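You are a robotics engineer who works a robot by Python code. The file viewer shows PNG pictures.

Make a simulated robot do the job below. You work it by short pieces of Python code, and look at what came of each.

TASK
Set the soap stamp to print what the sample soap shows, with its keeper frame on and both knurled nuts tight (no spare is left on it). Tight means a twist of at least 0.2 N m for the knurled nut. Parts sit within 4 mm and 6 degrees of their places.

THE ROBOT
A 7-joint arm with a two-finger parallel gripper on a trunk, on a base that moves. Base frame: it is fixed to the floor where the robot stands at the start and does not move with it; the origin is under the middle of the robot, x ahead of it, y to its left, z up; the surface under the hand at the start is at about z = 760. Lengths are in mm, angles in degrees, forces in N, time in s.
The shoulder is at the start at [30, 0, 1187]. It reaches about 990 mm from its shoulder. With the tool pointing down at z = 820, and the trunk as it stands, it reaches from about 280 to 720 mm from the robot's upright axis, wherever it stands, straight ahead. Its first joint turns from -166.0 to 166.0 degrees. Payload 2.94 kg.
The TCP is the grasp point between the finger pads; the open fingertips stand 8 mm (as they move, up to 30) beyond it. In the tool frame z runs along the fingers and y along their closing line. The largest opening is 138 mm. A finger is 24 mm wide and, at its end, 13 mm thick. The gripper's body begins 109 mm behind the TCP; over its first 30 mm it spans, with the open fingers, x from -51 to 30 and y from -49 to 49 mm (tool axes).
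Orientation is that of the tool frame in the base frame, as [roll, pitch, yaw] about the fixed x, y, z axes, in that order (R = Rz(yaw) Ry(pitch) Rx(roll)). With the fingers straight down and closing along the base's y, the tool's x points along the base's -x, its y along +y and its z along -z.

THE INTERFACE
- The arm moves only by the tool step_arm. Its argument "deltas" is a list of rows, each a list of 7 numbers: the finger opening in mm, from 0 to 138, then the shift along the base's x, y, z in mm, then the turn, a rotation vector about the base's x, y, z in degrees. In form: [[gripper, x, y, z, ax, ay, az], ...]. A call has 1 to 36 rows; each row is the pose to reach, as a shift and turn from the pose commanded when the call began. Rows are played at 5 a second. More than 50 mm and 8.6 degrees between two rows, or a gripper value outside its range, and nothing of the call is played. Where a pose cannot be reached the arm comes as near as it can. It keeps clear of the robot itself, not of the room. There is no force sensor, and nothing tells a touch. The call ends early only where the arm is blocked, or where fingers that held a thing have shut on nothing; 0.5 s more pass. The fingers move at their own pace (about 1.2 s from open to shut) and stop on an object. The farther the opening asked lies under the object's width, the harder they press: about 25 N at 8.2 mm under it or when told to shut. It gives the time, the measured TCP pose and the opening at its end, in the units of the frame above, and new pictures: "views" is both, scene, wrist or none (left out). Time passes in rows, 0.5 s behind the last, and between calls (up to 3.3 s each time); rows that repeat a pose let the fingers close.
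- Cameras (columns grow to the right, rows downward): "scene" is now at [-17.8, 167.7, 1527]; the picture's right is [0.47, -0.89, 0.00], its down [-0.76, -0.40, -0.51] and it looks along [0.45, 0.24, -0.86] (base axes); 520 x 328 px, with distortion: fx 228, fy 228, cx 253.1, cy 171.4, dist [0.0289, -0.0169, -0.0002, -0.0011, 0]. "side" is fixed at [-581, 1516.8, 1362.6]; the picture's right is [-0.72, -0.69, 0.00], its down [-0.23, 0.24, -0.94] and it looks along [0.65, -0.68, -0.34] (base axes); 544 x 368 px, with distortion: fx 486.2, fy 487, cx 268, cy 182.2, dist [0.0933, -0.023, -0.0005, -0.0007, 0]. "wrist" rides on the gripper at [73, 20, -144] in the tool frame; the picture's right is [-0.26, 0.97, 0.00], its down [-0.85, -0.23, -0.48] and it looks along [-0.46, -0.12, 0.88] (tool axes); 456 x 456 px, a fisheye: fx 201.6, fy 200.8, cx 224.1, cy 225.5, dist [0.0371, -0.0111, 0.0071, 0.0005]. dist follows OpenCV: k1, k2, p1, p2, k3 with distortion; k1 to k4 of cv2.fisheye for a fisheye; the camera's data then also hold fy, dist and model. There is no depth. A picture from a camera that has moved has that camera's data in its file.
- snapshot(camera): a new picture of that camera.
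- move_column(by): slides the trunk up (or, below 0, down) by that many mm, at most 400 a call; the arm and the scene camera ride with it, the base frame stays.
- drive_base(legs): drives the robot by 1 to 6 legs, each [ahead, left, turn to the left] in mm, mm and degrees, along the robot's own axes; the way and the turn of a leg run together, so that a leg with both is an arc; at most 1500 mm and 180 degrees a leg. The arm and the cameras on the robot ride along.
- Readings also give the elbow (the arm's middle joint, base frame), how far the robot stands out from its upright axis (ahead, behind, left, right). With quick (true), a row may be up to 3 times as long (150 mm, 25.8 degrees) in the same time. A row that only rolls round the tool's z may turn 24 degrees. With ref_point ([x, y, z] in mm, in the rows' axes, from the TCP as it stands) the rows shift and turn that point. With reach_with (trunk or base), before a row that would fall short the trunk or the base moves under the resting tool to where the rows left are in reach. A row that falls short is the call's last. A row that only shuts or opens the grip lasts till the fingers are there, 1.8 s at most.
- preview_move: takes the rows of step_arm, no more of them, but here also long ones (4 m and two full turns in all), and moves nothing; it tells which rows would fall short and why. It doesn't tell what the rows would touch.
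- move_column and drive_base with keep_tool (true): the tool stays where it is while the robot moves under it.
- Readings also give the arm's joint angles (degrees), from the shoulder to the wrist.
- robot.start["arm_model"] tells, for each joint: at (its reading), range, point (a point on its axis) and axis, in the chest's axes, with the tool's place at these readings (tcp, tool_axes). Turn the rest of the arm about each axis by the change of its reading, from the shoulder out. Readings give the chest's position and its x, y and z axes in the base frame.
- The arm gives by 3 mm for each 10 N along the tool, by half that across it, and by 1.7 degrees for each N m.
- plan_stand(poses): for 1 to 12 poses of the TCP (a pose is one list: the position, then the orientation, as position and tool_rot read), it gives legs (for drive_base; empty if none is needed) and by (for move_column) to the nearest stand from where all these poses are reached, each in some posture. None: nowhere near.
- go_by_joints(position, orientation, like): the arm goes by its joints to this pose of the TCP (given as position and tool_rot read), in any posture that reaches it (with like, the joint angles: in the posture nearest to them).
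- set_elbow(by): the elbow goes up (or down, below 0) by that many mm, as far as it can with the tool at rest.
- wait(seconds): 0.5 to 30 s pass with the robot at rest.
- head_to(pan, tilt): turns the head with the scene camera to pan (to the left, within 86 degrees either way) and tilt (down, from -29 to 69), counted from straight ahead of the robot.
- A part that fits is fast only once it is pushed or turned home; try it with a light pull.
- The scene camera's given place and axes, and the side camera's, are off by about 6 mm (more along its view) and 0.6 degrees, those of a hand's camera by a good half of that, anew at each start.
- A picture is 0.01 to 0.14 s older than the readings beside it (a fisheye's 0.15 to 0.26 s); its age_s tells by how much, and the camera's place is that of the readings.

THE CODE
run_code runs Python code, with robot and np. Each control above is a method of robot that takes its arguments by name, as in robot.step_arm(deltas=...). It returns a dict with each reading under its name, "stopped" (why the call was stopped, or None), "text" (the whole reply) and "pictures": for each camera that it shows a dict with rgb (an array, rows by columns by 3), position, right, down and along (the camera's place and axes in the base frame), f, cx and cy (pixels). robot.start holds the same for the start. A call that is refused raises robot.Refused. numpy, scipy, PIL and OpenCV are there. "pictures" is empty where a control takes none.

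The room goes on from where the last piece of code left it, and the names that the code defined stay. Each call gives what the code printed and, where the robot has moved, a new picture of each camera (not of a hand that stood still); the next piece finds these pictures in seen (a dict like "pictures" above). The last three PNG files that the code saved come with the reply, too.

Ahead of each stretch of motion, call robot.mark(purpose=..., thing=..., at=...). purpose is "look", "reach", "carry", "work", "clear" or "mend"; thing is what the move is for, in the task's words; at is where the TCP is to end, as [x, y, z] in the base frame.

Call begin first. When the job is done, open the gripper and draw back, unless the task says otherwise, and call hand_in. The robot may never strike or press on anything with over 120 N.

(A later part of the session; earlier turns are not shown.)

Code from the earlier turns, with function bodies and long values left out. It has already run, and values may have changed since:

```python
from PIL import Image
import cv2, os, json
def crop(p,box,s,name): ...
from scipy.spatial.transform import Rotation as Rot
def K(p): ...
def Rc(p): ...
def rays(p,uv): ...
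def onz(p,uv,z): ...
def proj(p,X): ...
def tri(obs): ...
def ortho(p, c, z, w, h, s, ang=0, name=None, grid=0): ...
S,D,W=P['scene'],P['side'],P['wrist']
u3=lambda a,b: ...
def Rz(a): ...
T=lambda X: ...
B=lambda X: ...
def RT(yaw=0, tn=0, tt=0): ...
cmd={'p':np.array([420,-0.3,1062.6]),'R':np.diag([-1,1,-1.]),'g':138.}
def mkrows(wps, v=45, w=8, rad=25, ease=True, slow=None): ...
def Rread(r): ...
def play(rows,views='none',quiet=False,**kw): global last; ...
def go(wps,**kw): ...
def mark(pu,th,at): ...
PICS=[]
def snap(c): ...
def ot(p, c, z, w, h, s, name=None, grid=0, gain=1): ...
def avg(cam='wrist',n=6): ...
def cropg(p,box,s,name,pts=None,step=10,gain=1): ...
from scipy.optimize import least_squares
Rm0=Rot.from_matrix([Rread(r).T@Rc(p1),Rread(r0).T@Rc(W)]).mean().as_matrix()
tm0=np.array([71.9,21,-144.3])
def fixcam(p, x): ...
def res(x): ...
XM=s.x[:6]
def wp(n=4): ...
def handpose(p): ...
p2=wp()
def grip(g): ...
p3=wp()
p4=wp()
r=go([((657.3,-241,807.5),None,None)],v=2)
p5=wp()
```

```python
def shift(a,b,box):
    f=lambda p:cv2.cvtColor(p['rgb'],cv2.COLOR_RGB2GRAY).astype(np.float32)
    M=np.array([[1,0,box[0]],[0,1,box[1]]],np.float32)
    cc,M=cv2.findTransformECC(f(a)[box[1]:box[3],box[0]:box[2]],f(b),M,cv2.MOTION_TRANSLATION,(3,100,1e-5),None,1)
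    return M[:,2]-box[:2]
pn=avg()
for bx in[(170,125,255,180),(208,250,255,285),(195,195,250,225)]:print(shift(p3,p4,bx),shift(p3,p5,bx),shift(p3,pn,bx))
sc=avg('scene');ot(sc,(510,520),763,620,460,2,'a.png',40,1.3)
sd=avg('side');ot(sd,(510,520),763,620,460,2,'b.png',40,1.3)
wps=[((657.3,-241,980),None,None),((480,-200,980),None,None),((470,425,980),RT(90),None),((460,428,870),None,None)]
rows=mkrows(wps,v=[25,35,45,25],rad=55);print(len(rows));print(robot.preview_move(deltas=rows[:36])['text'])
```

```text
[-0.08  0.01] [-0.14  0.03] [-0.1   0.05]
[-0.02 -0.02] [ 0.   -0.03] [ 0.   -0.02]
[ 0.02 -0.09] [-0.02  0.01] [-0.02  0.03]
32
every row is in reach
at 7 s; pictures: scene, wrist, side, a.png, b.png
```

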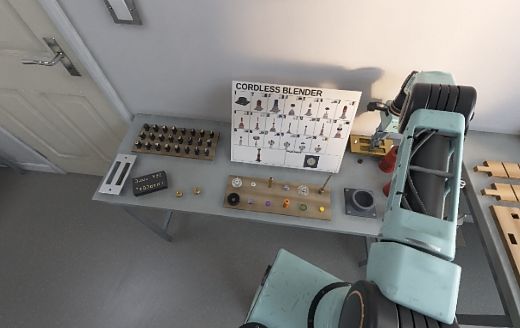

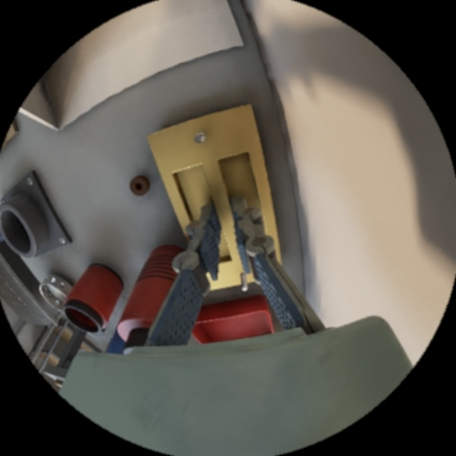

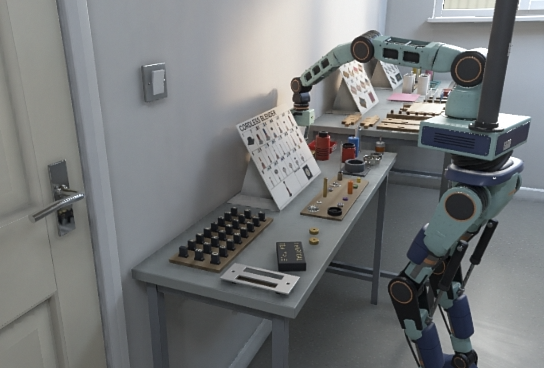

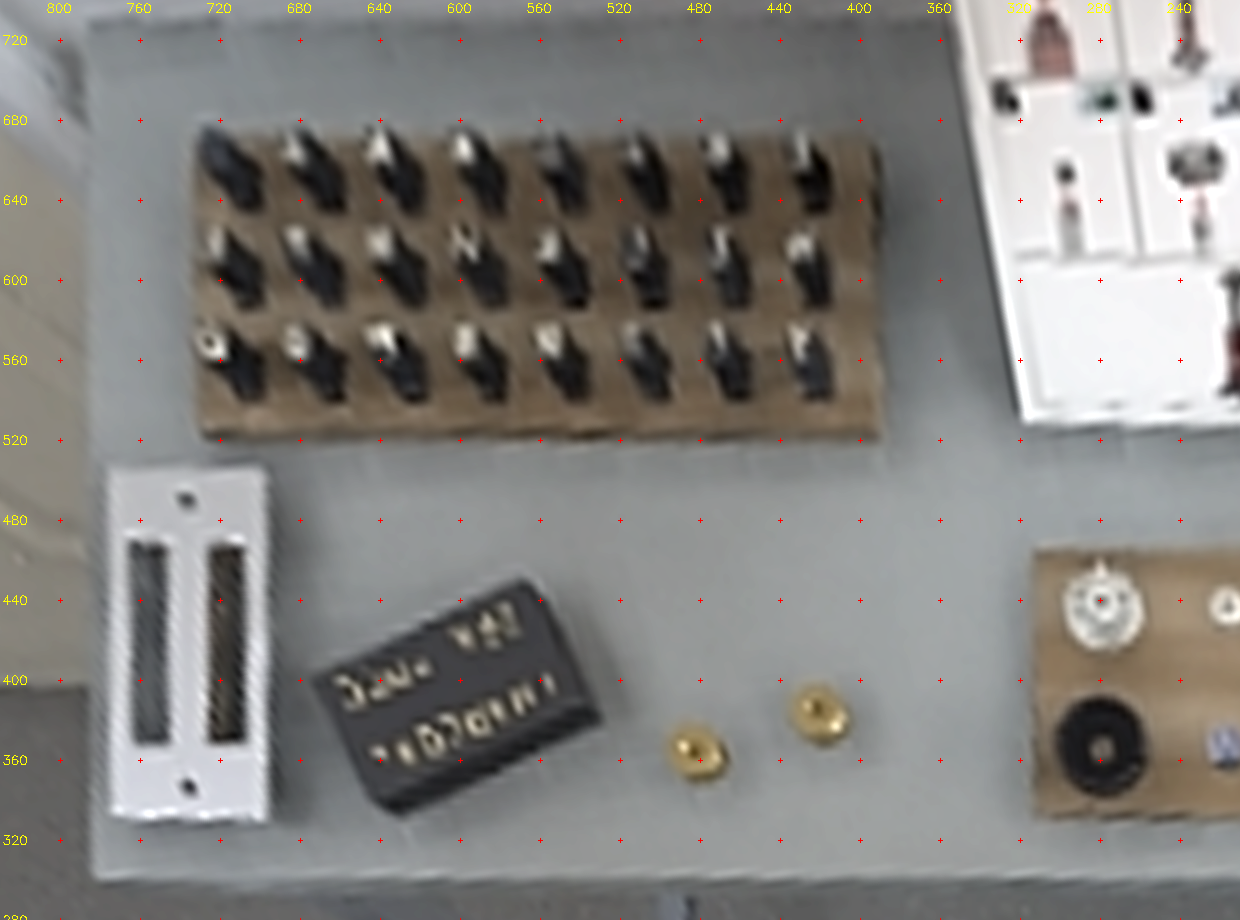

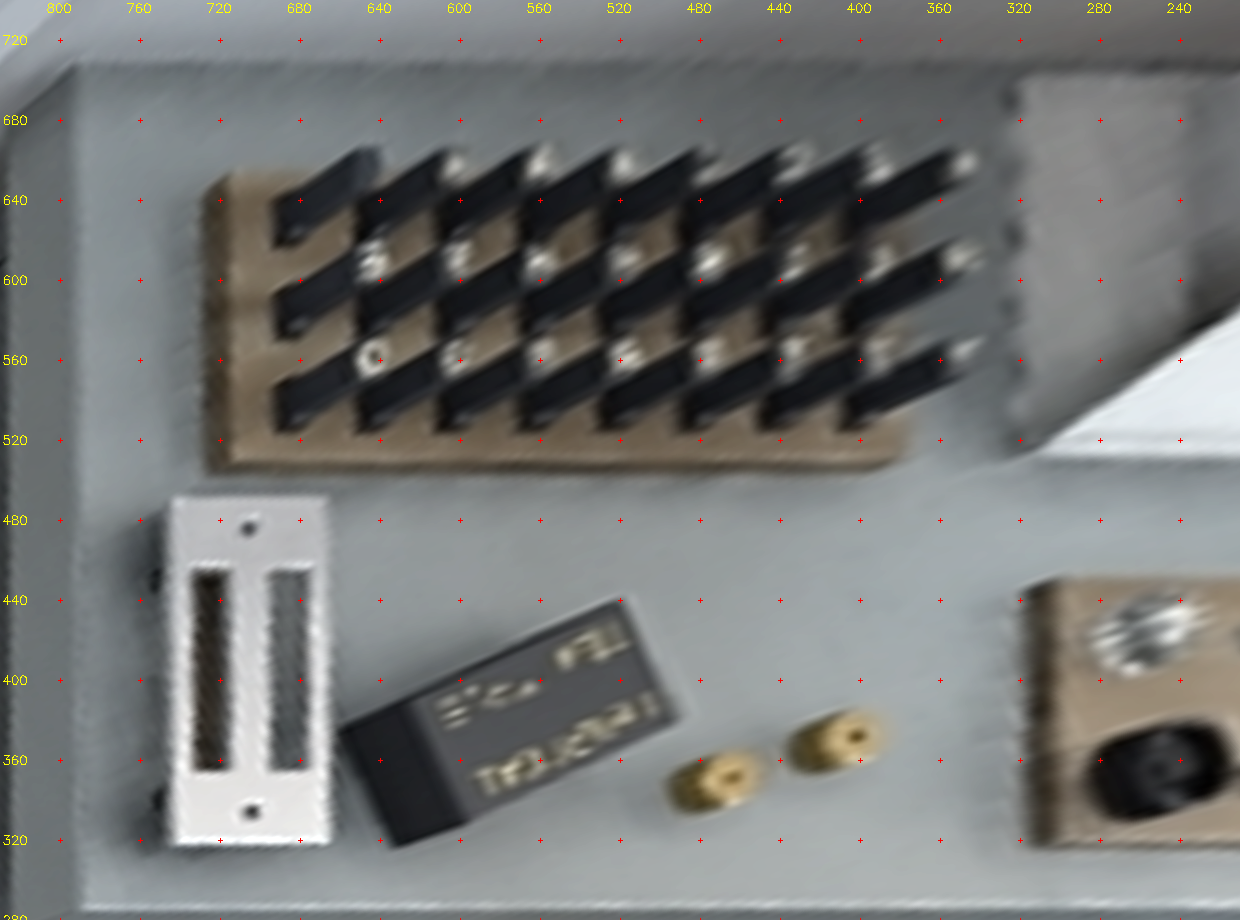

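```python
HOME=np.array([655.5,-243.]);
mark('carry','soap stamp',(455,428,798))
wps=[((657.3,-241,982),None,None),((485,-205,982),None,None),((460,428,982),RT(90),None),((455,428,865),None,None)]
r=go(wps,v=[23,32,42,22],rad=55)
p6=wp()
for bx in[(170,125,255,180),(208,250,255,285)]:print(shift(p3,p6,bx))
print(T(handpose(p6)[0]))
ot(fixcam(p6,XM),(510,520),763,620,460,2,'a.png',40,1.3)
crop(p6,(0,0,456,456),2.5,'b.png')
```

```text
t 14.9 cmd [455. 428. 865.] err [ 1.   -0.02 -0.8 ] rot [0.  0.3 0. ] w 13.1 J [-71.1, 59.5, -8.9, 72.0, 10.3, 49.4, 129.6]
[-0.28  0.51]
[ 0.13 -0.01]
[455.28 429.19 865.67]
at 15 s; pictures: scene, wrist, side, a.png, b.png
```

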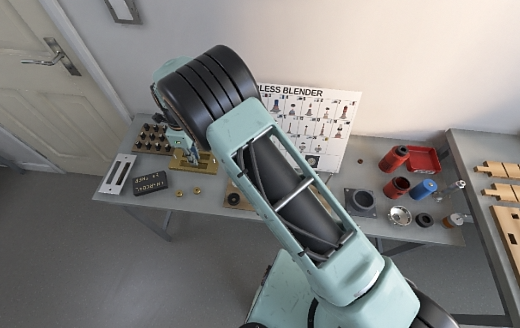

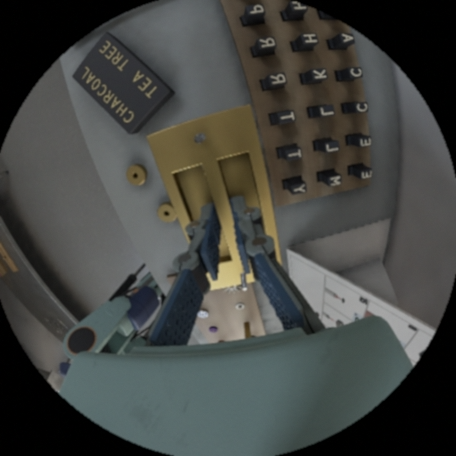

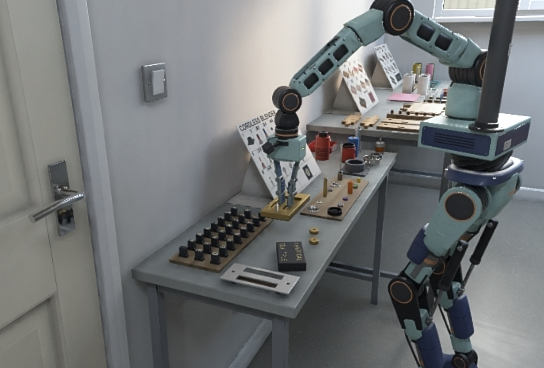

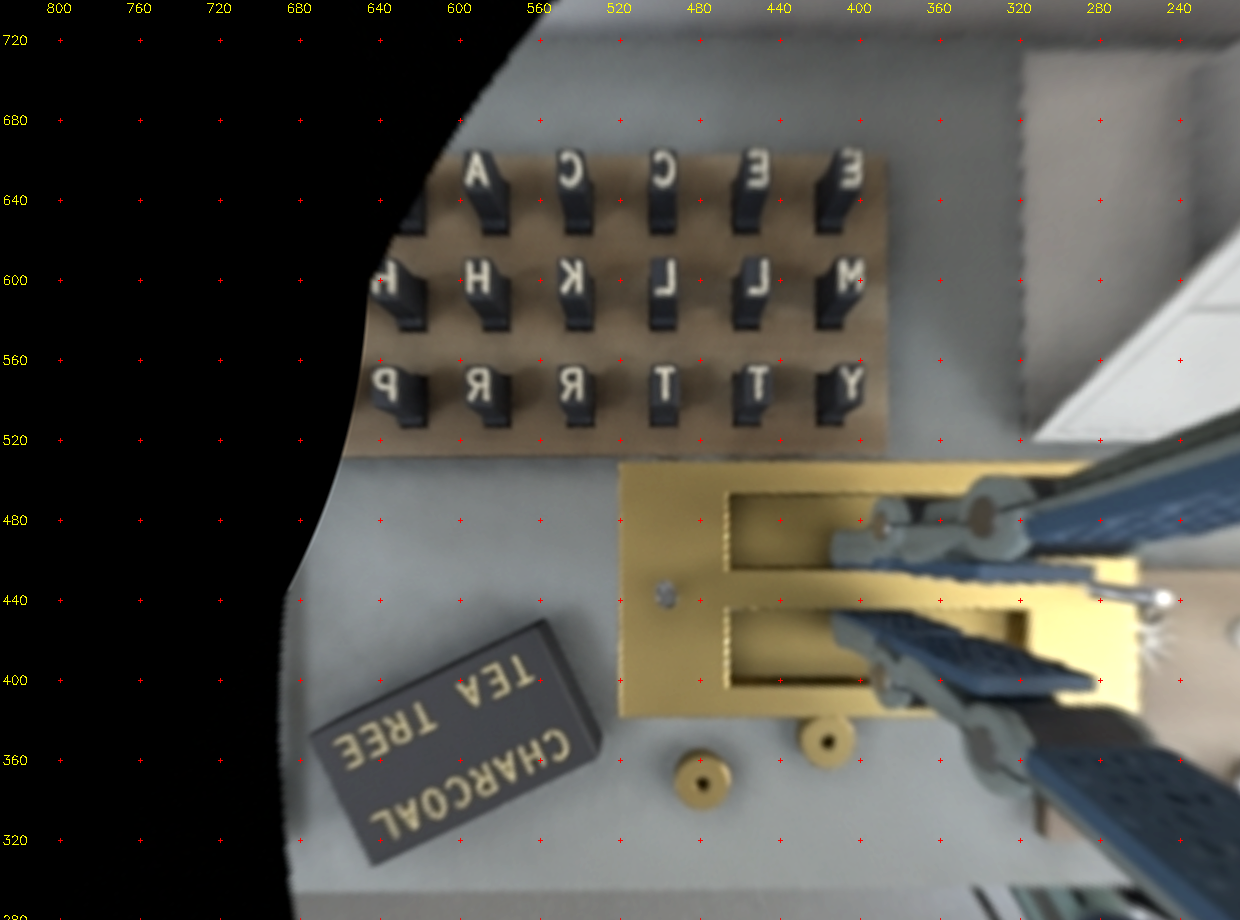

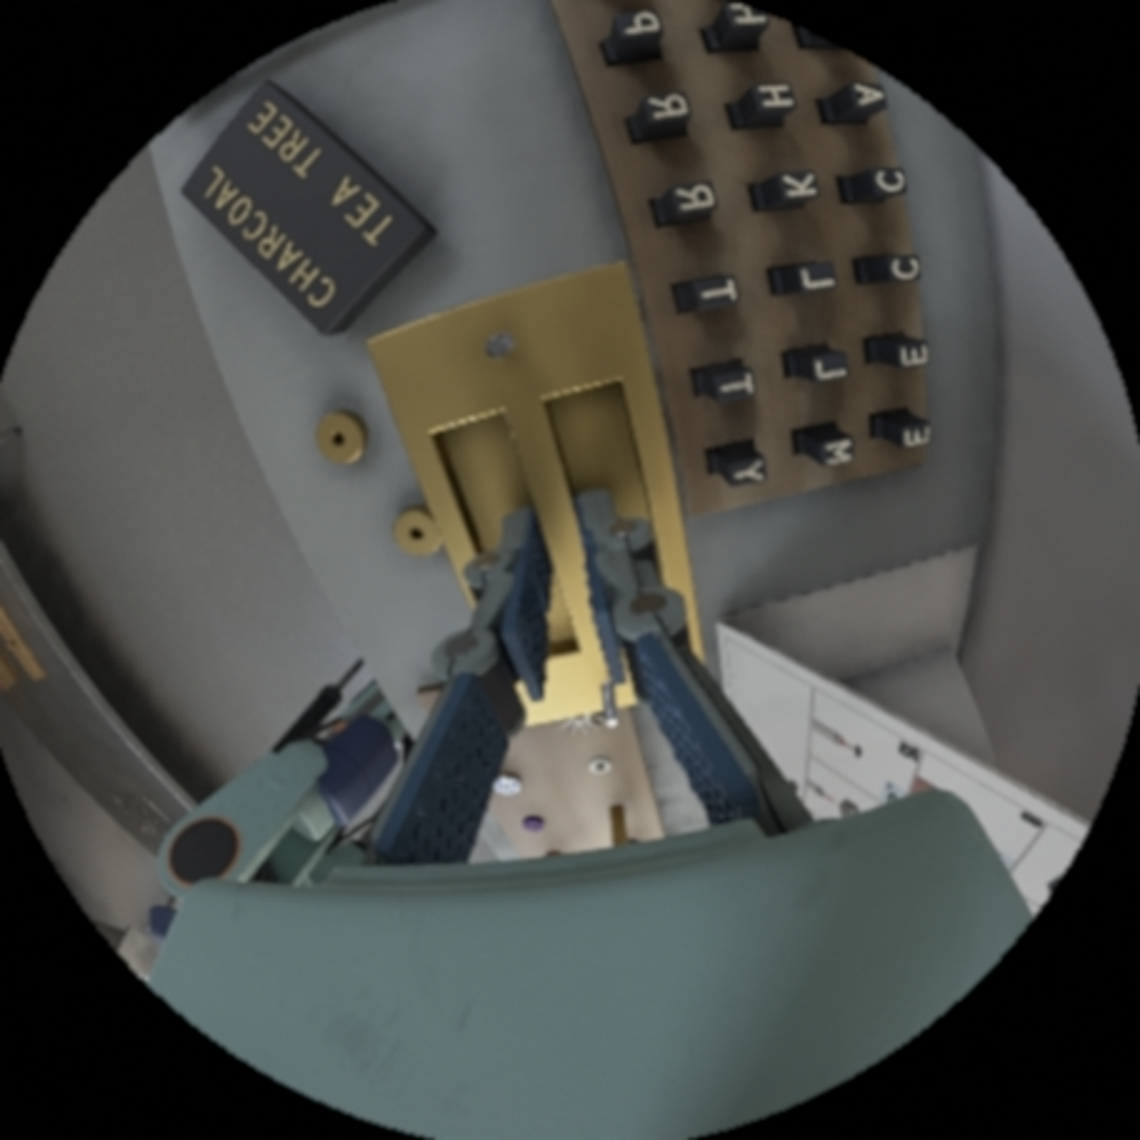

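```python
r=go([((452,428,810),RT(90,0,-0.2),None),((452,428,797),None,None)],v=[18,3.5],rad=0)
p7=wp();print(T(handpose(p7)[0]))
for bx in[(170,125,255,180),(208,250,255,285)]:print(shift(p6,p7,bx))
ot(fixcam(p7,XM),(510,480),763,460,400,2.5,'a.png',40,1.3)
crop(avg('side'),(200,190,340,290),8,'b.png')
```

```text
t 17.1 cmd [452. 428. 797.] err [ 1.15 -0.25  0.7 ] rot [-0.1  0.2 -0.1] w 13.1 J [-71.1, 66.5, -8.4, 70.4, 11.0, 43.8, 129.5]
[450.65 426.78 797.59]
[-0.04  0.04]
[-0.01 -0.06]
at 17 s; pictures: scene, wrist, side, a.png, b.png
```

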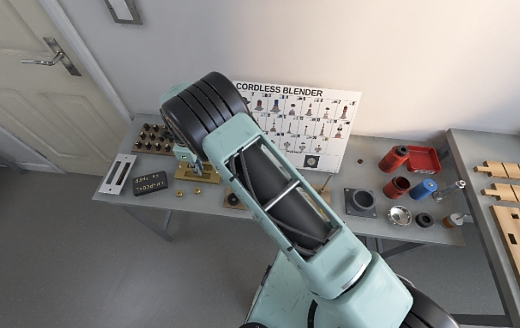

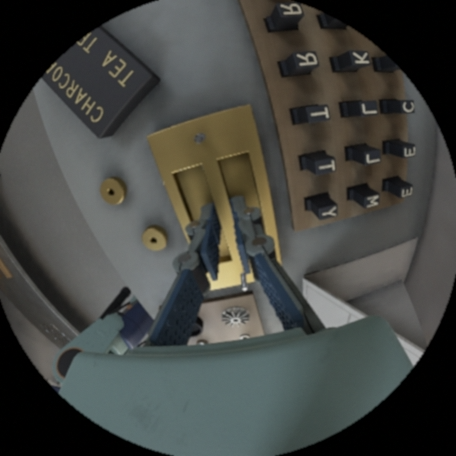

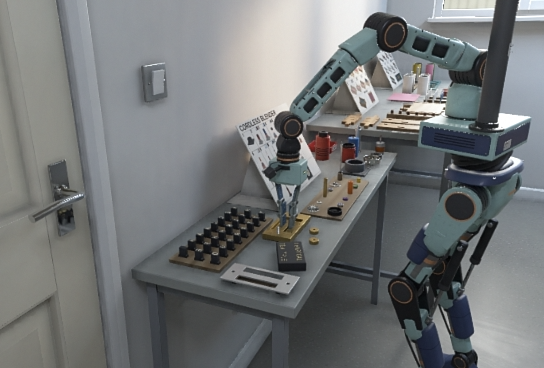

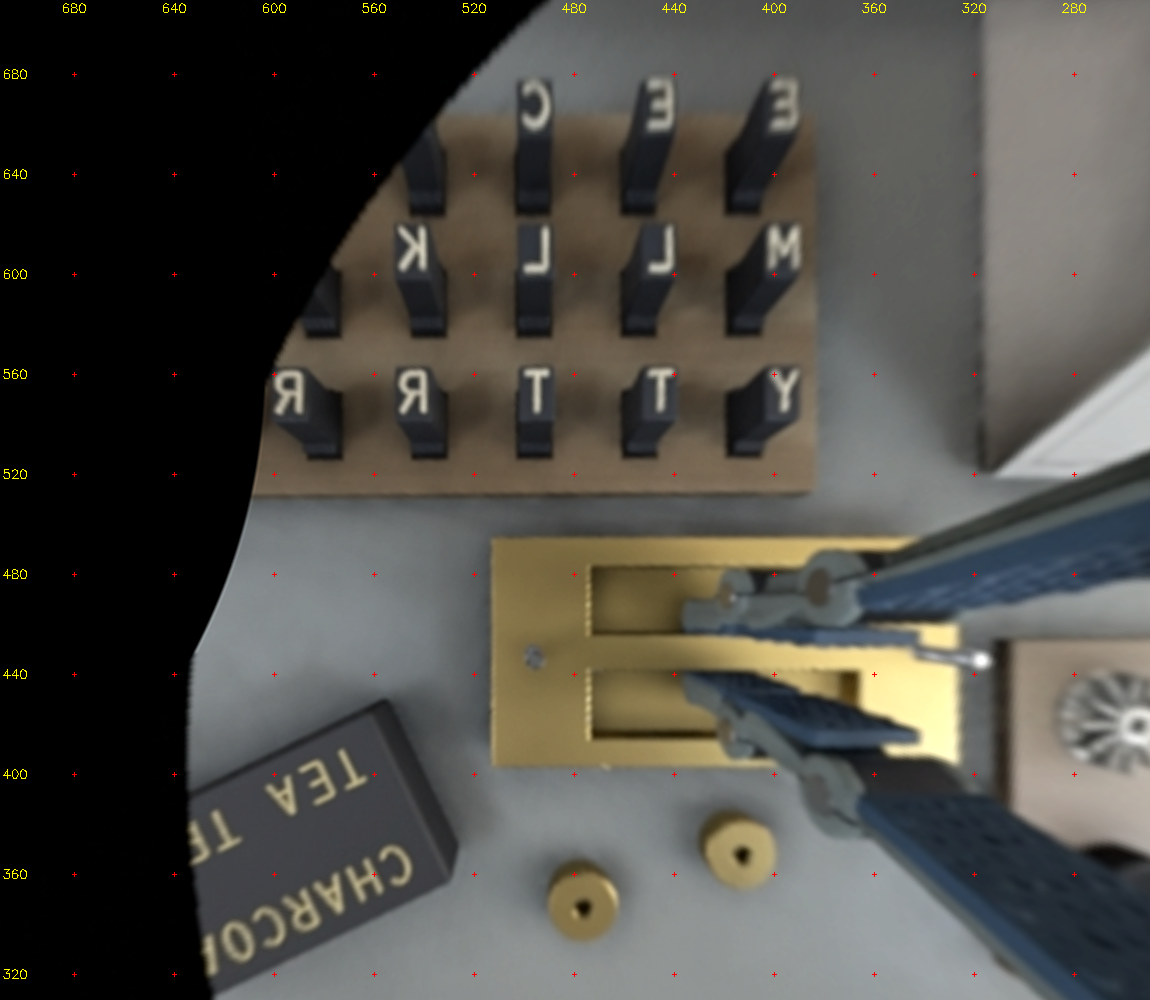

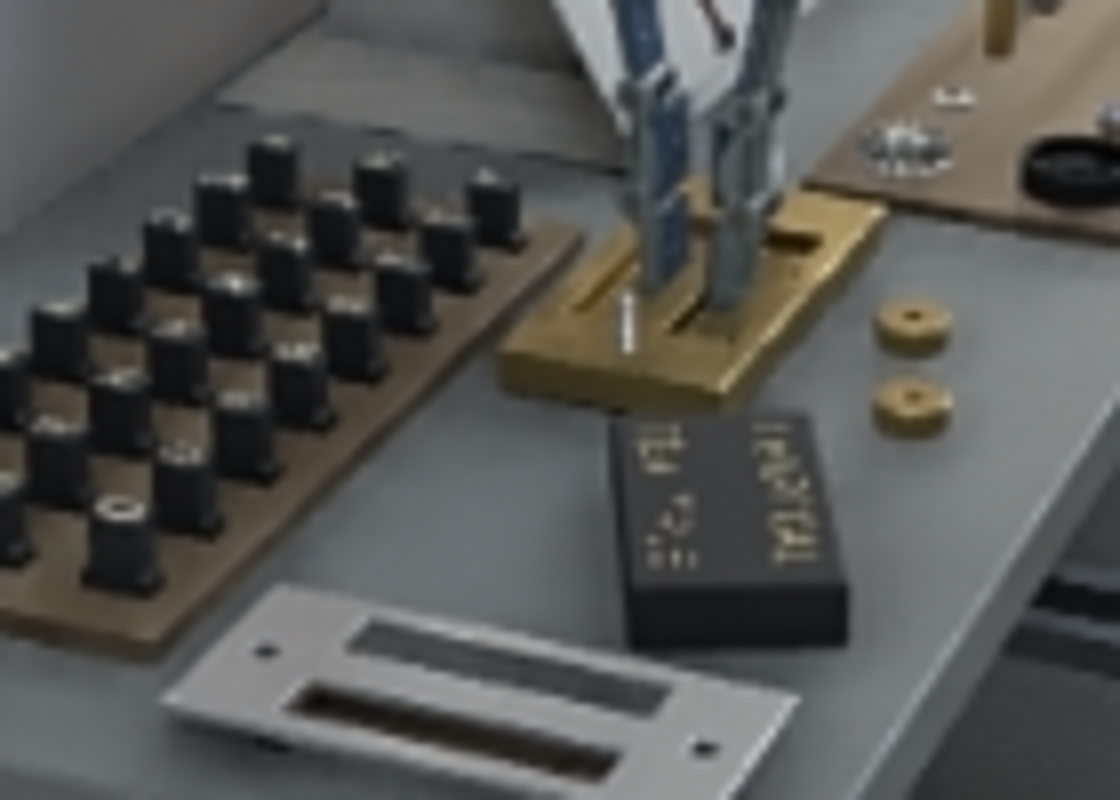

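```python
mark('clear','soap stamp',(470,470,890))
r=grip(27)
p8=wp()
r=go([((452,428,850),None,27),((500,490,890),RT(90),28)],v=25,rad=20)
p9=wp()
mark('reach','type C',(500,490,890))
r=robot.drive_base(legs=[[-148,457,0]],keep_tool=True);last=r
print(r['text']);print(T(r['position']))
p10=wp();print(T(handpose(p10)[0]))
ot(fixcam(p9,XM),(510,520),793,560,400,2.5,'a.png',40,1.3)
ot(fixcam(p10,XM),(510,520),793,560,400,2.5,'b.png',40,1.3)
```

```text
t 18.2 cmd [452. 428. 797.] err [ 1.12 -0.02  0.6 ] rot [-0.1  0.2 -0. ] w 27.1 J [-71.1, 66.8, -8.4, 70.0, 11.0, 44.0, 129.5]
t 20.4 cmd [500. 490. 890.] err [ 0.12  0.45 -0.6 ] rot [-0.1  0.1 -0. ] w 27.1 J [-70.5, 71.9, -10.0, 41.6, 10.2, 67.2, 133.1]
time_s: 30.5
position: [296.2, 632.0, 888.7]
tool_rot: [179.8, 0.1, 110.7]
width: 27.1
joint angles: [-29.8, 38.4, -8.5, 112.2, 10.4, 30.0, 83.9]
elbow: [98.3, 575.8, 1448.1]
trunk travel left (down, up): [-407.0, 47.0]
robot x, y, heading: [-149.4, 459.5, 0.4]
stands out: [502.0, 283.0, 283.0, 283.0]
chest position: [-149.0, 453.1, 1187.5]
chest axes: [[1.0, 0.0061, 0.0], [-0.0061, 1.0, 0.0002], [0.0, -0.0002, 1.0]]
head pan, tilt: [27.7, 59.4]
[497.07 489.98 888.7 ]
[495.96 491.22 890.47]
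at 31 s; pictures: scene, wrist, side, a.png, b.png
```

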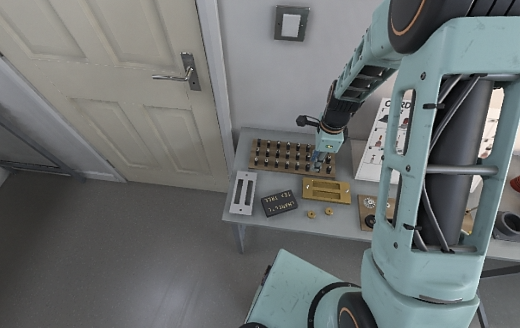

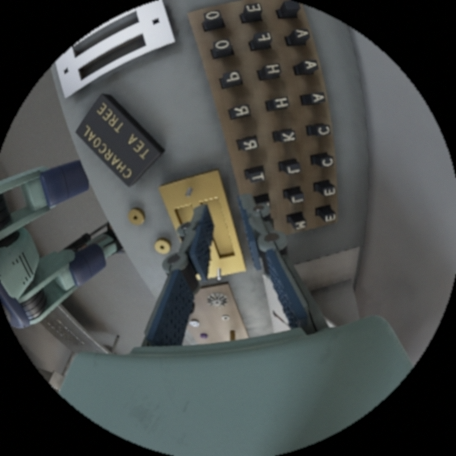

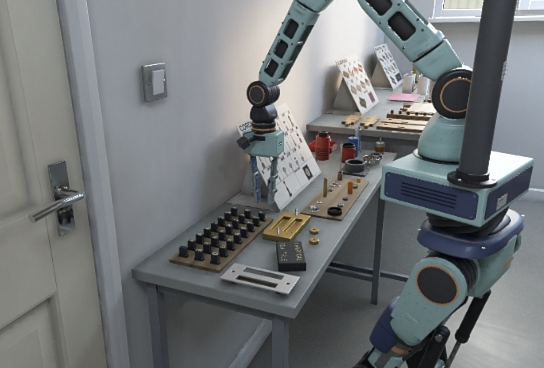

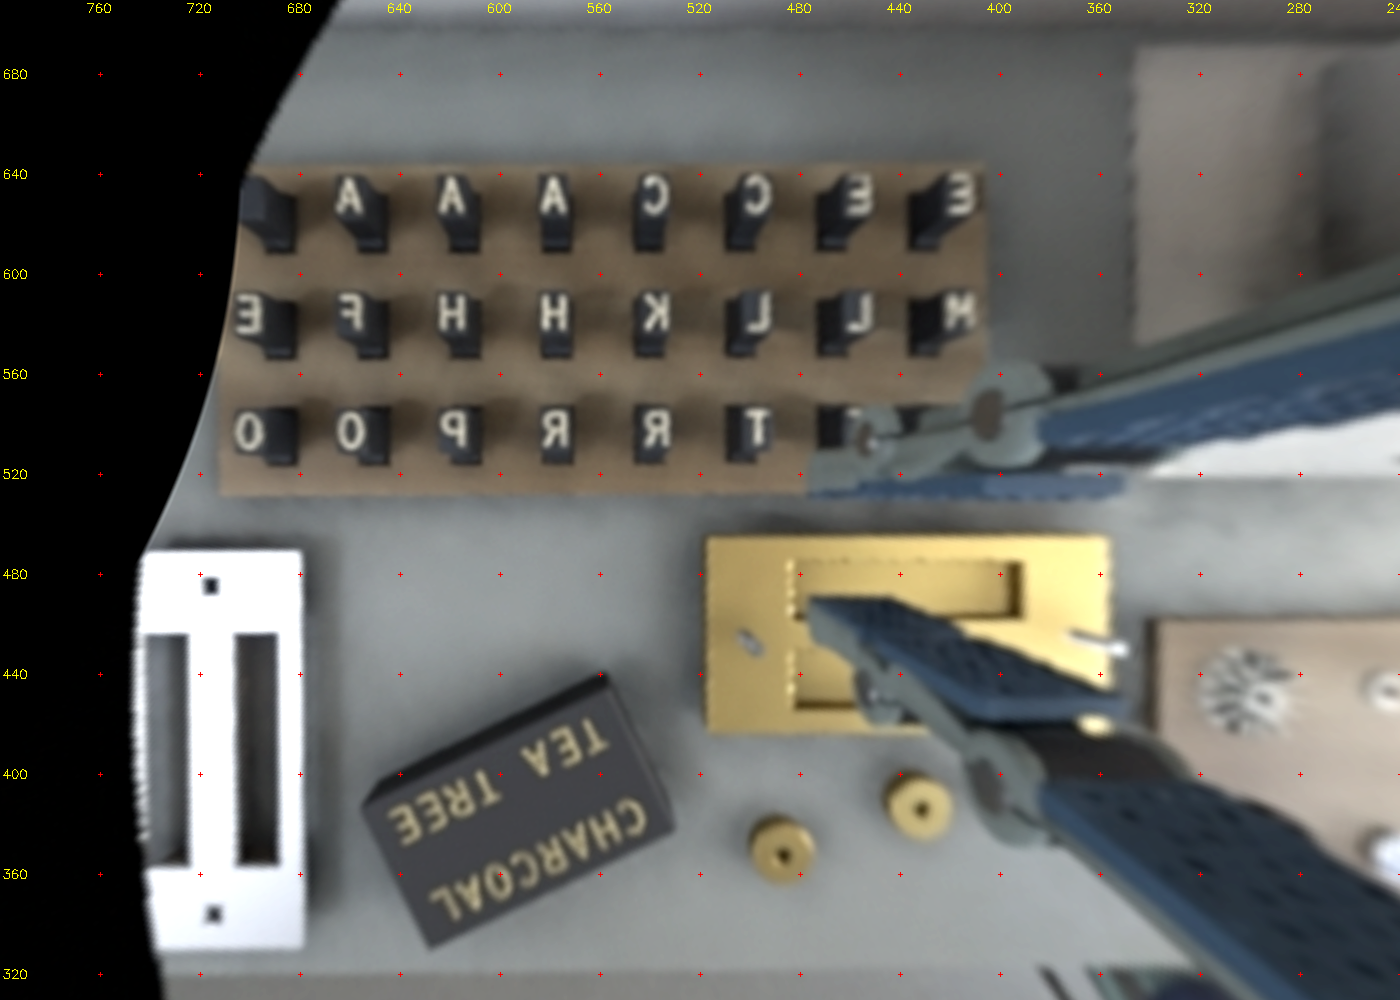

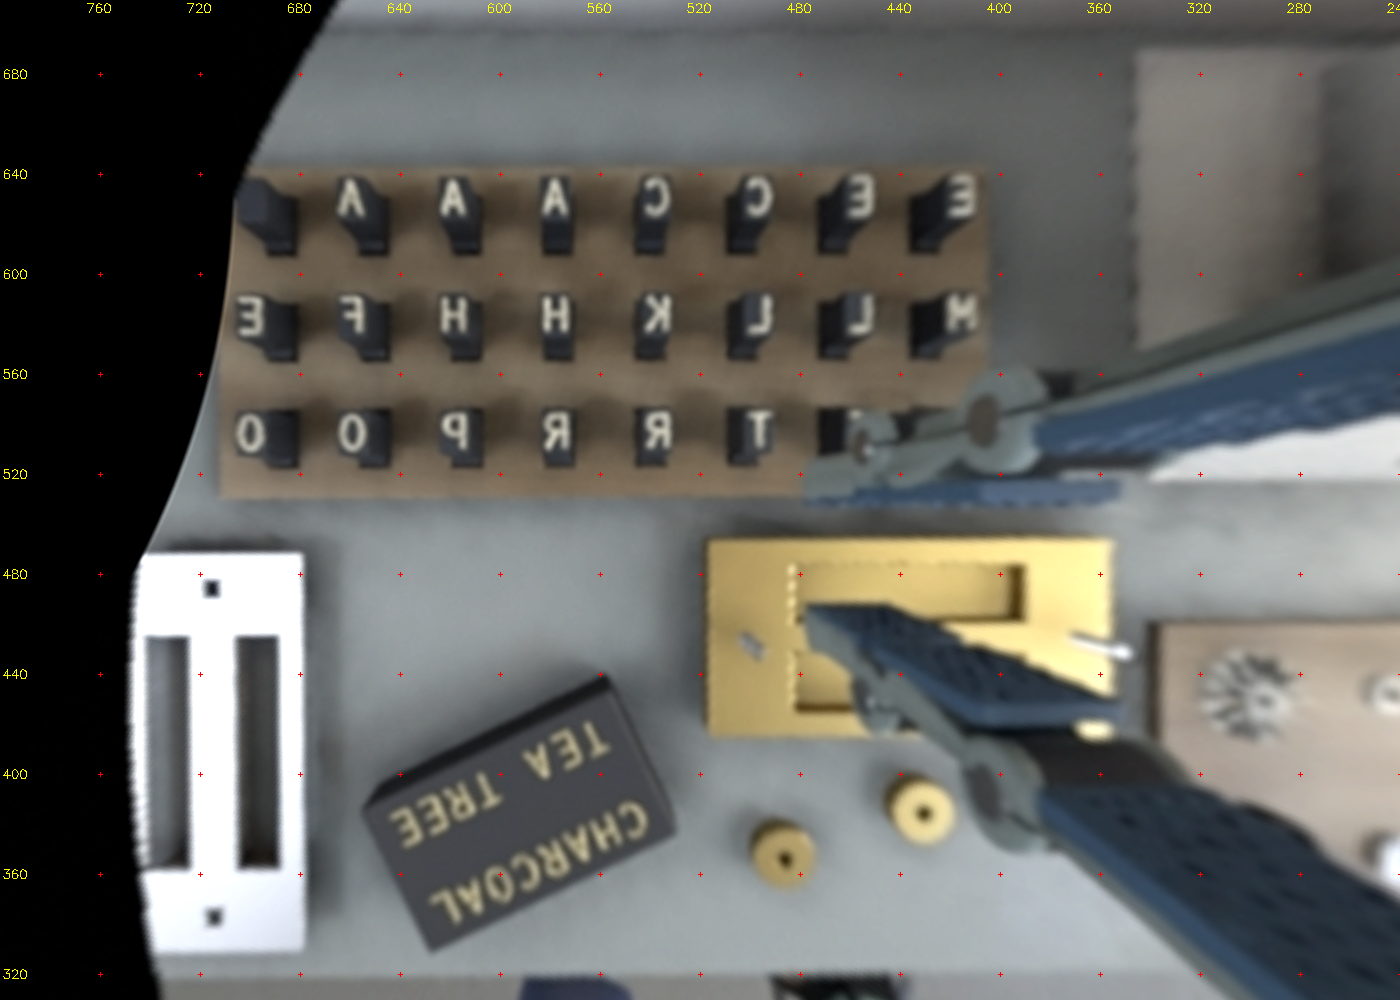

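```python
from scipy import ndimage as ndi
cmd['p']=B((496.5,490.5,889.6));cmd['R']=Rot.from_matrix([Rread(r),handpose(p10)[1]]).mean().as_matrix();p10['cmd']=dict(cmd)
RACK=['_AAACCEE','EFHHKLLM','OOPRRTTY']
def gray(p):
    if 'gray' not in p: p['gray']=p['rgb'].astype(np.float32)@np.array([.3,.55,.15],np.float32)
    return p['gray']
def patch(p,c,hn,ht,s=4,img=None):
    N,Tt=np.meshgrid(c[0]-np.arange(-hn*s,hn*s+1)/s,c[1]-np.arange(-ht*s,ht*s+1)/s,indexing='ij')
    uv=proj(p,B(np.c_[N.ravel(),Tt.ravel(),np.full(N.size,c[2])])).reshape(N.shape+(2,))
    return ndi.map_coordinates(gray(p) if img is None else img,[uv[...,1],uv[...,0]],order=1,mode='nearest').astype(np.float32)
def match(p,c,tm,rng=5,s=4,pre=lambda a:a):
    hn,ht=tm.shape[0]//2//s,tm.shape[1]//2//s
    a=pre(patch(p,c,hn+rng,ht+rng,s));m=cv2.matchTemplate(a,tm,cv2.TM_CCOEFF_NORMED)
    i,j=np.unravel_index(m.argmax(),m.shape)
    if i in(0,m.shape[0]-1) or j in(0,m.shape[1]-1): return None,0
    f=lambda a,b,c:.5*(a-c)/(a-2*b+c-1e-9)
    X=np.array([c[0]-((i+f(*m[i-1:i+2,j]))/s-rng),c[1]-((j+f(*m[i,j-1:j+2]))/s-rng),c[2]])
    return X,m[i,j]
lp=lambda a:np.maximum(a,85)
for p in PICS: gray(p)
q9=fixcam(p9,XM)
F={}
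for i in range(3):
    for j in range(8):
        if (i,j)==(0,0):continue
        ref=p9 if not(i==2 and j>5) else p6
        c=np.array([633.5-48.5*i,703.5-41.7*j,789.5]);q=fixcam(ref,XM)
        F[(i,j)]=dict(X=c,tm=lp(patch(q,c,9,7)),pre=lp)
for k,c in {'s1':(412,563,785),'s2':(385,632,785),'s3':(375,545,785),'s4':(348,614,785)}.items():
    F[k]=dict(X=np.array(c,float),tm=patch(q9,c,11,12),pre=lambda a:a)
for k,c in {'n1':(355,479,770),'n2':(375,419,770)}.items():
    F[k]=dict(X=np.array(c,float),tm=patch(q9,c,8,8),pre=lambda a:a)
def observe(p,q,keys=None,rng=6,thr=.85):
    o={}
    for k in (keys or F):
        f=F[k];uv=proj(q,B(f['X']))[0]
        if np.hypot(uv[0]-224,uv[1]-225)>222 or not(12<uv[0]<444 and 12<uv[1]<330):continue
        X,cc=match(q,f['X'],f['tm'],rng,pre=f['pre'])
        if cc>thr:o[k]=proj(q,B(X))[0]
    return o
for p in(p6,p7,p8,p9,p10):
    p['obs']=observe(p,fixcam(p,XM));print(len(p['obs']))
for k in F:
    o=[(fixcam(p,XM),p['obs'][k]) for p in(p6,p7,p9,p10) if k in p['obs']]
    if len(o)>2:
        X,e=tri(o);print(k,T(X),np.round(e,1).tolist())
cropg(p8,(270,40,420,230),7,'a.png',gain=2)
ot(fixcam(p8,XM),(452,428),776,200,110,6,'b.png',20)
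```

```text
21
14
14
26
26
(0, 3) [627.8  577.64 800.13] [[0.3, 0.2], [-0.4, 0.2], [0.1, -0.3]]
(0, 4) [628.15 537.66 799.38] [[0.2, 0.1], [-0.4, 0.2], [0.2, -0.3]]
(0, 5) [630.01 496.63 795.95] [[-0.2, 0.9], [0.1, -1.1], [-0.2, 0.2], [0.3, -0.3]]
(0, 6) [628.4  457.35 798.99] [[0.1, 0.1], [-0.3, 0.3], [0.2, -0.4]]
(0, 7) [630.02 415.23 795.96] [[-0.3, 0.5], [0.2, -0.9], [-0.2, 0.4], [0.3, -0.2]]
(1, 3) [581.68 577.65 799.56] [[0.3, 0.2], [-0.4, 0.2], [0.1, -0.4]]
(1, 4) [583.01 537.26 795.72] [[-0.0, 1.1], [0.1, -1.1], [-0.2, 0.2], [0.2, -0.4]]
(1, 5) [583.01 496.49 795.3 ] [[-0.1, 1.0], [0.2, -1.0], [-0.2, 0.2], [0.2, -0.4]]
(1, 6) [583.04 455.58 795.2 ] [[-0.2, 0.9], [0.2, -1.2], [-0.2, 0.3], [0.3, -0.3]]
(1, 7) [582.66 415.56 796.23] [[-0.2, 0.6], [0.3, -1.0], [-0.3, 0.3], [0.3, -0.1]]
(2, 3) [535.02 577.74 799.28] [[0.5, 0.2], [-0.6, 0.2], [0.2, -0.4]]
(2, 4) [535.57 537.33 795.45] [[0.1, 1.2], [0.2, -1.1], [-0.4, 0.1], [0.2, -0.5]]
(2, 5) [535.58 496.54 795.77] [[0.1, 1.0], [-0.1, -1.3], [-0.3, 0.3], [0.3, -0.3]]
s1 [410.47 562.93 783.49] [[0.4, 1.0], [0.3, -1.1], [-0.6, 0.3], [0.0, -0.4]]
s2 [385.   631.43 786.76] [[0.7, 0.0], [-0.6, 0.4], [-0.1, -0.3]]
s3 [373.09 544.72 783.47] [[0.6, 0.8], [0.3, -1.2], [-0.6, 0.4], [-0.1, -0.2]]
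s4 [348.64 613.45 787.44] [[0.6, -0.0], [-0.6, 0.4], [0.0, -0.3]]
n1 [353.61 478.52 769.57] [[0.6, 0.5], [-0.2, -0.9], [-0.5, 0.4], [0.1, -0.2]]
n2 [375.02 419.3  771.97] [[0.5, 0.3], [-0.2, -0.9], [-0.4, 0.5], [0.1, -0.2]]
at 31 s; pictures: a.png, b.png
```

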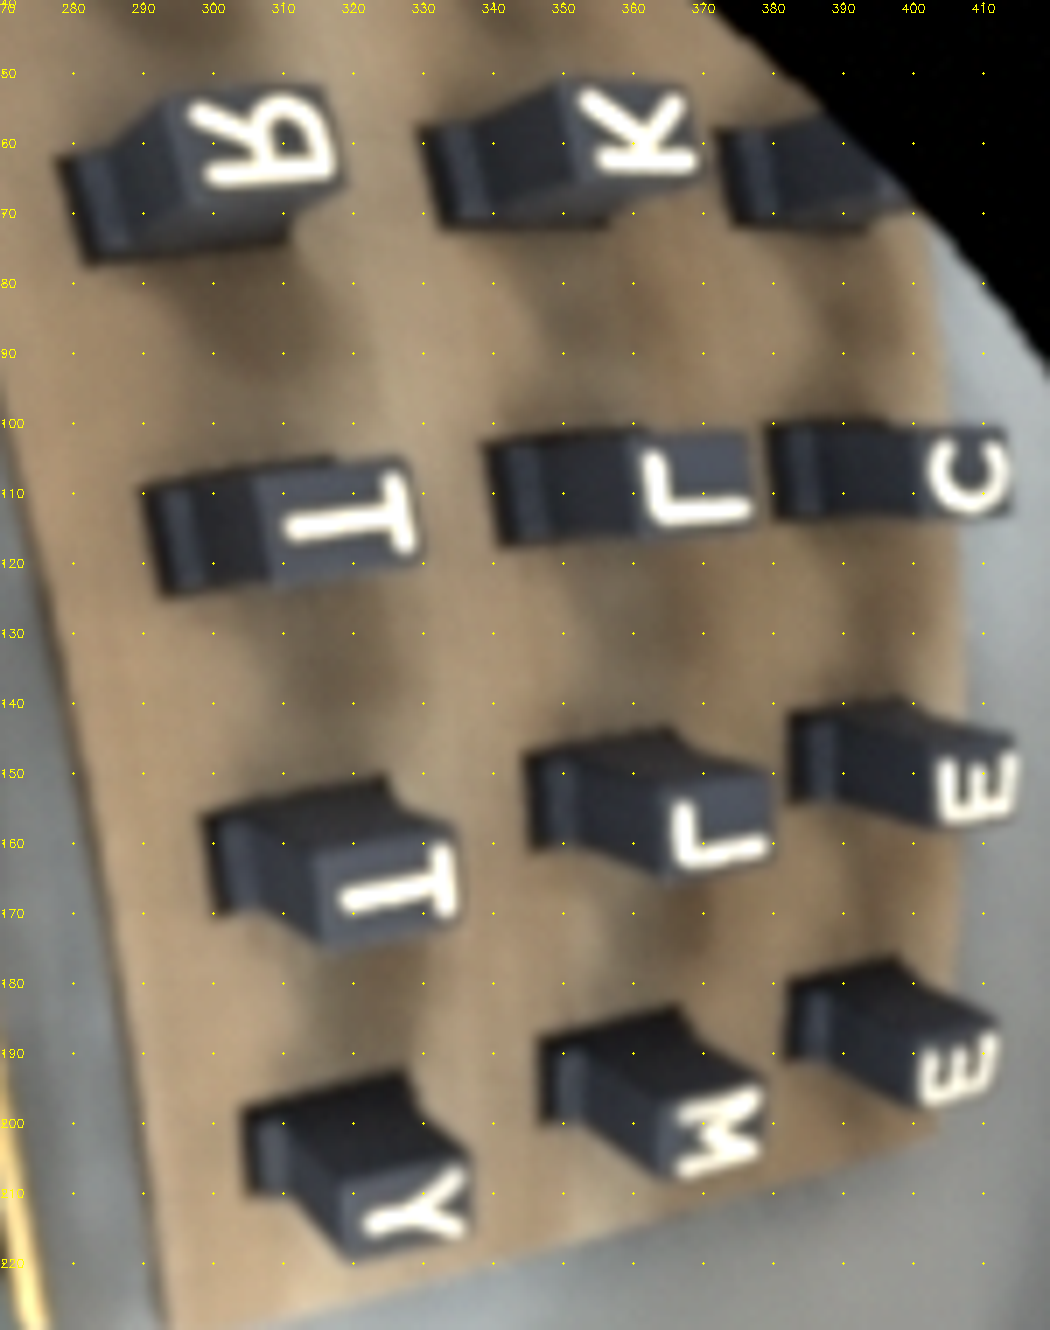

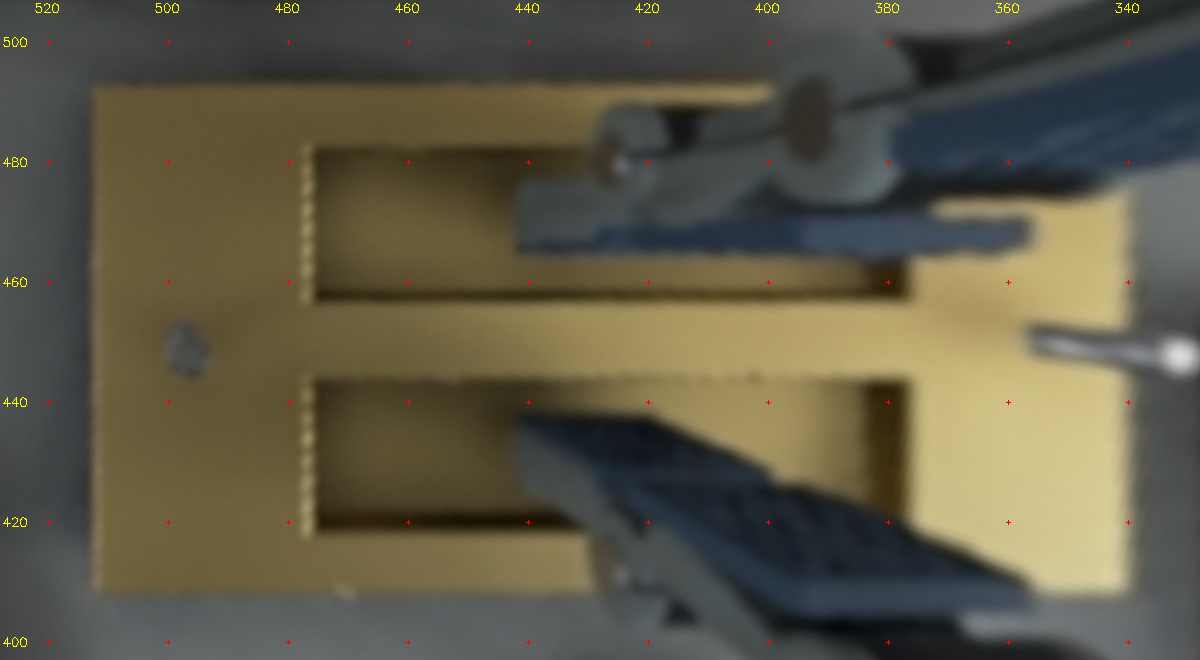

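```python
q9=fixcam(p9,XM)
for i in range(3):
    for j in range(8):
        if (i,j)==(0,0):continue
        ref=p9 if not(i==2 and j>5) else p6
        c=np.array([630-47.2*i,700.5-40.75*j,796.]);q=fixcam(ref,XM)
        F[(i,j)]=dict(X=c,tm=lp(patch(q,c,9,7)),pre=lp)
for p in(p6,p7,p8,p9,p10): p['obs']=observe(p,fixcam(p,XM))
def camat(pos,R,xm=None):
    xm=XM if xm is None else xm
    M=R@Rot.from_rotvec(xm[3:6],degrees=True).as_matrix()@Rm0
    return dict(position=pos+R@(tm0+xm[:3]),right=M[:,0],down=M[:,1],along=M[:,2],f=W['f'],fy=W['fy'],cx=W['cx'],cy=W['cy'],dist=W['dist'],model='fisheye',hp=pos,hR=R)
def fmask(w,grow=3):
    m=np.zeros((456,456),np.uint8);tc=camat(np.zeros(3),np.eye(3))
    for s in(-1,1):
        for (x,y0,y1,z0,z1) in[(12.5,0,14,-45,30.5),(17,8,24,-4,12),(19,3,26,-52,-26),(14,0,26,-109,-45)]:
            uv=proj(tc,[[a,s*(w/2+b),c] for a in(-x,x) for b in(y0,y1) for c in np.linspace(z0,z1,4)])
            cv2.fillConvexPoly(m,cv2.convexHull(uv.round().astype(np.int32)),1)
    m[315:]=1;yy,xx=np.mgrid[:456,:456];m[np.hypot(xx-224,yy-225)>228]=1;m[:2]=1;m[:,:2]=1;m[:,-2:]=1
    return ndi.binary_dilation(m,iterations=grow)
def findedge(p,q,X,dirv,rng=3,sign=0,mask=None,img=None,mn=3):
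    # X: table points on an edge, dirv: outward direction; returns measured pixels, normals, ok
    X=np.array(X,float);uv=proj(q,B(X));tg=np.gradient(uv,axis=0);tg/=np.linalg.norm(tg,axis=1)[:,None]
    nr=np.c_[-tg[:,1],tg[:,0]];nr*=np.sign(((proj(q,B(X+dirv))-uv)*nr).sum(1))[:,None]
    ss=np.arange(-rng-1,rng+1.01,.1);g=gray(p) if img is None else img
    pr=0
    for o in(-1,-.5,0,.5,1):
        pp=uv[:,None]+ss[None,:,None]*nr[:,None]+o*tg[:,None]
        pr=pr+ndi.map_coordinates(g,[pp[...,1],pp[...,0]],order=1,mode='nearest')/5
    d=ndi.gaussian_filter1d(pr,5,axis=1,order=1,mode='nearest')[:,10:-10]*10
    d=np.abs(d) if sign==0 else d*sign
    k=d.argmax(1);ok=(k>0)&(k<d.shape[1]-1)&(d.max(1)>mn)
    wv=np.maximum(d-.7*d.max(1)[:,None],0)*(np.abs(np.arange(d.shape[1])[None]-k[:,None])<15);off=(wv*ss[10:-10]).sum(1)/(wv.sum(1)+1e-9)
    iu=np.clip(uv.round().astype(int),0,455)
    if mask is not None: ok&=~mask[iu[:,1],iu[:,0]]
    return uv+off[:,None]*nr,nr,ok
def hedges(h):
    cn,ct,ya,z,L,Wd,sl,sw,ro=h;R=Rz(ya);c=np.array([cn,ct,z]);E={}
    def seg(k,a,b,d,n): E[k]=(np.linspace([a[0],a[1],0],[b[0],b[1],0],n)@R.T+c,R@np.array([d[0],d[1],0.]))
    seg('far',(Wd/2,-L/2+4),(Wd/2,L/2-4),(1,0),30);seg('near',(-Wd/2,-L/2+4),(-Wd/2,L/2-4),(-1,0),30)
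    seg('left',(-Wd/2+4,L/2),(Wd/2-4,L/2),(0,1),20);seg('right1',(-Wd/2+4,-L/2),(-10,-L/2),(0,-1),8);seg('right2',(10,-L/2),(Wd/2-4,-L/2),(0,-1),8)
    for s in(-1,1):
        seg(f'sf{s}',(s*ro+sw/2,-sl/2+8),(s*ro+sw/2,sl/2-3),(-1,0),16);seg(f'sn{s}',(s*ro-sw/2,-sl/2+8),(s*ro-sw/2,sl/2-3),(1,0),16)
        seg(f'sl{s}',(s*ro-sw/2+3,sl/2),(s*ro+sw/2-3,sl/2),(0,-1),8);seg(f'sr{s}',(s*ro-sw/2+3,-sl/2),(s*ro+sw/2-3,-sl/2),(0,1),8)
    return E
def red(p): return p['rgb'][...,0].astype(np.float32)
def hobs(p,q,h,rng=3,keys=None):
    m=fmask(p['read']['width']);o={}
    for k,(X,d) in hedges(h).items():
        if keys and k not in keys:continue
        o[k]=findedge(p,q,X,d,rng,-1,m,red(p),5)
    return o
def eres(q,E,o):
    return np.concatenate([((proj(q,B(E[k][0]))-uv)*nr).sum(1)[ok] for k,(uv,nr,ok) in o.items()]+[[]])
H=np.array([451.5,426.5,0,776,173,85,99.5,25.5,19.2])
for p in(p6,p7,p8,p9,p10):
    p['q']=dict(p,**camat(*handpose(p)));p['ep']=0
p10['ep']=1;p6['noh']=True
FO=[([12,-69,8],0,(143.7,229.3)),([-12,-69,8],0,(155.5,251)),([12,69,8],0,(306.7,188.8)),([-12,69,8],0,(309,214.8)),([12,-12,29.8],1,(208.8,203.3)),([12,12,29.8],1,(235.5,195.7)),([-12,-12,29.8],1,(215.8,225))]
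def BA(V,it=2):
  global H,XM,OFF
  for _ in range(it):
    for p in V:
        if not p.get('noh'): p['eo']=hobs(p,p['q'],H,3 if _==0 else 2,p.get('ek'))
    ks=list(F);nv=len(V)
    def un(x): return x[:6],x[6:15],x[15:17],x[17:29].reshape(2,6),x[29],x[30:30+6*nv].reshape(-1,6),x[30+6*nv:].reshape(-1,3)
    def pose(p,d): return p['cmd']['p']+B(d[:3]),Rot.from_rotvec(B(d[3:]),degrees=True).as_matrix()@p['cmd']['R']
    def dev(p,pos,R): return np.r_[T(pos-p['cmd']['p']),T(Rot.from_matrix(R@p['cmd']['R'].T).as_rotvec(degrees=True))]
    pri=[(dev(p,np.array(p['read']['position']),Rread(p['read'])),dev(p,*handpose(p))) for p in V]
    idx=[[ks.index(k) for k in p['obs']] for p in V];ob=[np.array(list(p['obs'].values())) for p in V]
    def res(x):
        xm,h,dw,off,zt,dv,X=un(x);E=hedges(h);out=[]
        for p,d,pr,ii,o in zip(V,dv,pri,idx,ob):
            q=camat(*pose(p,d),xm)
            out+=[(proj(q,B(X[ii]))-o).ravel()/.2,(d-off[p['ep']])/[.5,.5,.5,.15,.15,.15],(d-pr[0])/[.8,.8,.8,.1,.1,.1],(d-pr[1])/[1,1,1,.1,.1,.1]]
            if not p.get('noh'):out.append(eres(q,E,p['eo'])/.6)
            if p is p7: out.append([((B([h[0],h[1],h[3]-3])-q['hp'])@q['hR'])[1]/.1])
        tc=camat(np.zeros(3),np.eye(3),xm)
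        out+=[(proj(tc,[[a[0],a[1]+np.sign(a[1])*dw[i],a[2]] for a,i,u in FO])-[u for a,i,u in FO]).ravel()/.5,xm[:3]/3,xm[3:]/.35,dw/[2,1],(X[[i for i,k in enumerate(ks) if type(k)==tuple],2]-zt)/.2,(X-[F[k]['X'] for k in ks]).ravel()/30]
        return np.concatenate(out)
    x0=np.r_[XM,H,1.9,.5,np.zeros(12),796,np.concatenate([dev(p,p['q']['hp'],p['q']['hR']) for p in V]),np.concatenate([F[k]['X'] for k in ks])]
    s=least_squares(res,x0,loss='soft_l1',f_scale=1.5,max_nfev=15)
    XM,H,dw,OFF,zt,dv,X=un(s.x.copy())
    for k,x in zip(ks,X):F[k]['X']=x
    for p,d in zip(V,dv):p['q']=dict(rgb=p['rgb'],**camat(*pose(p,d)))
  sd=np.sqrt(np.diag(np.linalg.inv(s.jac.T@s.jac)))
  print('cost',s.cost,len(s.fun),'\nXM',XM,sd[:6],'\nH',H,sd[6:15],'\nzt',zt,'dw',dw,'\noff',OFF,'\n',dv)
import time;t0=time.time();BA([p6,p7,p8,p9,p10]);print(time.time()-t0)
for k in F:print(k,F[k]['X'],end='; ')
zt=F[(1,5)]['X'][2]
ot(p8['q'],(560,495),zt,120,90,10,'a.png',10,2)
ot(p8['q'],(560,495),766,120,90,10,'b.png',10,2)
```

```text
cost 63.893537995430094 821 
XM [ 2.68 -2.12  4.92 -0.08 -0.03  0.02] [0.76 0.54 1.4  0.15 0.13 0.16] 
H [451.77 427.11  -0.11 776.27 172.3   84.02  98.6   26.05  19.14] [0.43 0.79 0.17 1.46 0.8  0.38 0.52 0.18 0.11] 
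zt 795.3796180522953 dw [1.88 0.5 ] 
off [[-0.11 -0.28  0.1  -0.01  0.12 -0.  ]
 [ 0.49  0.87  0.5   0.03  0.02 -0.01]] 
 [[ 1.03  0.06 -0.42  0.03  0.24 -0.02]
 [-0.27 -0.5   0.24 -0.03  0.11 -0.06]
 [-0.16 -0.19  0.3   0.03  0.11  0.06]
 [-0.58 -0.46  0.2  -0.09  0.03  0.01]
 [ 0.49  0.87  0.5   0.03  0.02 -0.01]]
9.009744882583618
(0, 1) [630.5  658.84 795.38]; (0, 2) [630.25 618.16 795.38]; (0, 3) [630.36 577.44 795.38]; (0, 4) [630.25 536.67 795.38]; (0, 5) [630.18 495.9  795.37]; (0, 6) [630.15 455.05 795.4 ]; (0, 7) [630.11 414.24 795.38]; (1, 0) [582.8  700.5  795.38]; (1, 1) [583.31 658.92 795.38]; (1, 2) [583.27 618.23 795.38]; (1, 3) [583.3  577.5  795.38]; (1, 4) [583.22 536.71 795.34]; (1, 5) [583.   495.98 795.34]; (1, 6) [582.99 455.02 795.34]; (1, 7) [582.99 414.51 795.44]; (2, 0) [536.29 699.84 795.38]; (2, 1) [536.19 659.15 795.38]; (2, 2) [536.13 618.41 795.38]; (2, 3) [535.93 577.67 795.38]; (2, 4) [535.87 536.88 795.37]; (2, 5) [535.96 495.99 795.46]; (2, 6) [536.17 454.77 795.38]; (2, 7) [536.   414.18 795.36]; s1 [411.74 562.62 783.79]; s2 [384.29 632.23 782.87]; s3 [374.26 544.59 783.65]; s4 [347.43 614.07 783.71]; n1 [353.93 478.28 768.57]; n2 [374.66 418.18 769.86];
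at 31 s; pictures: a.png, b.png
```

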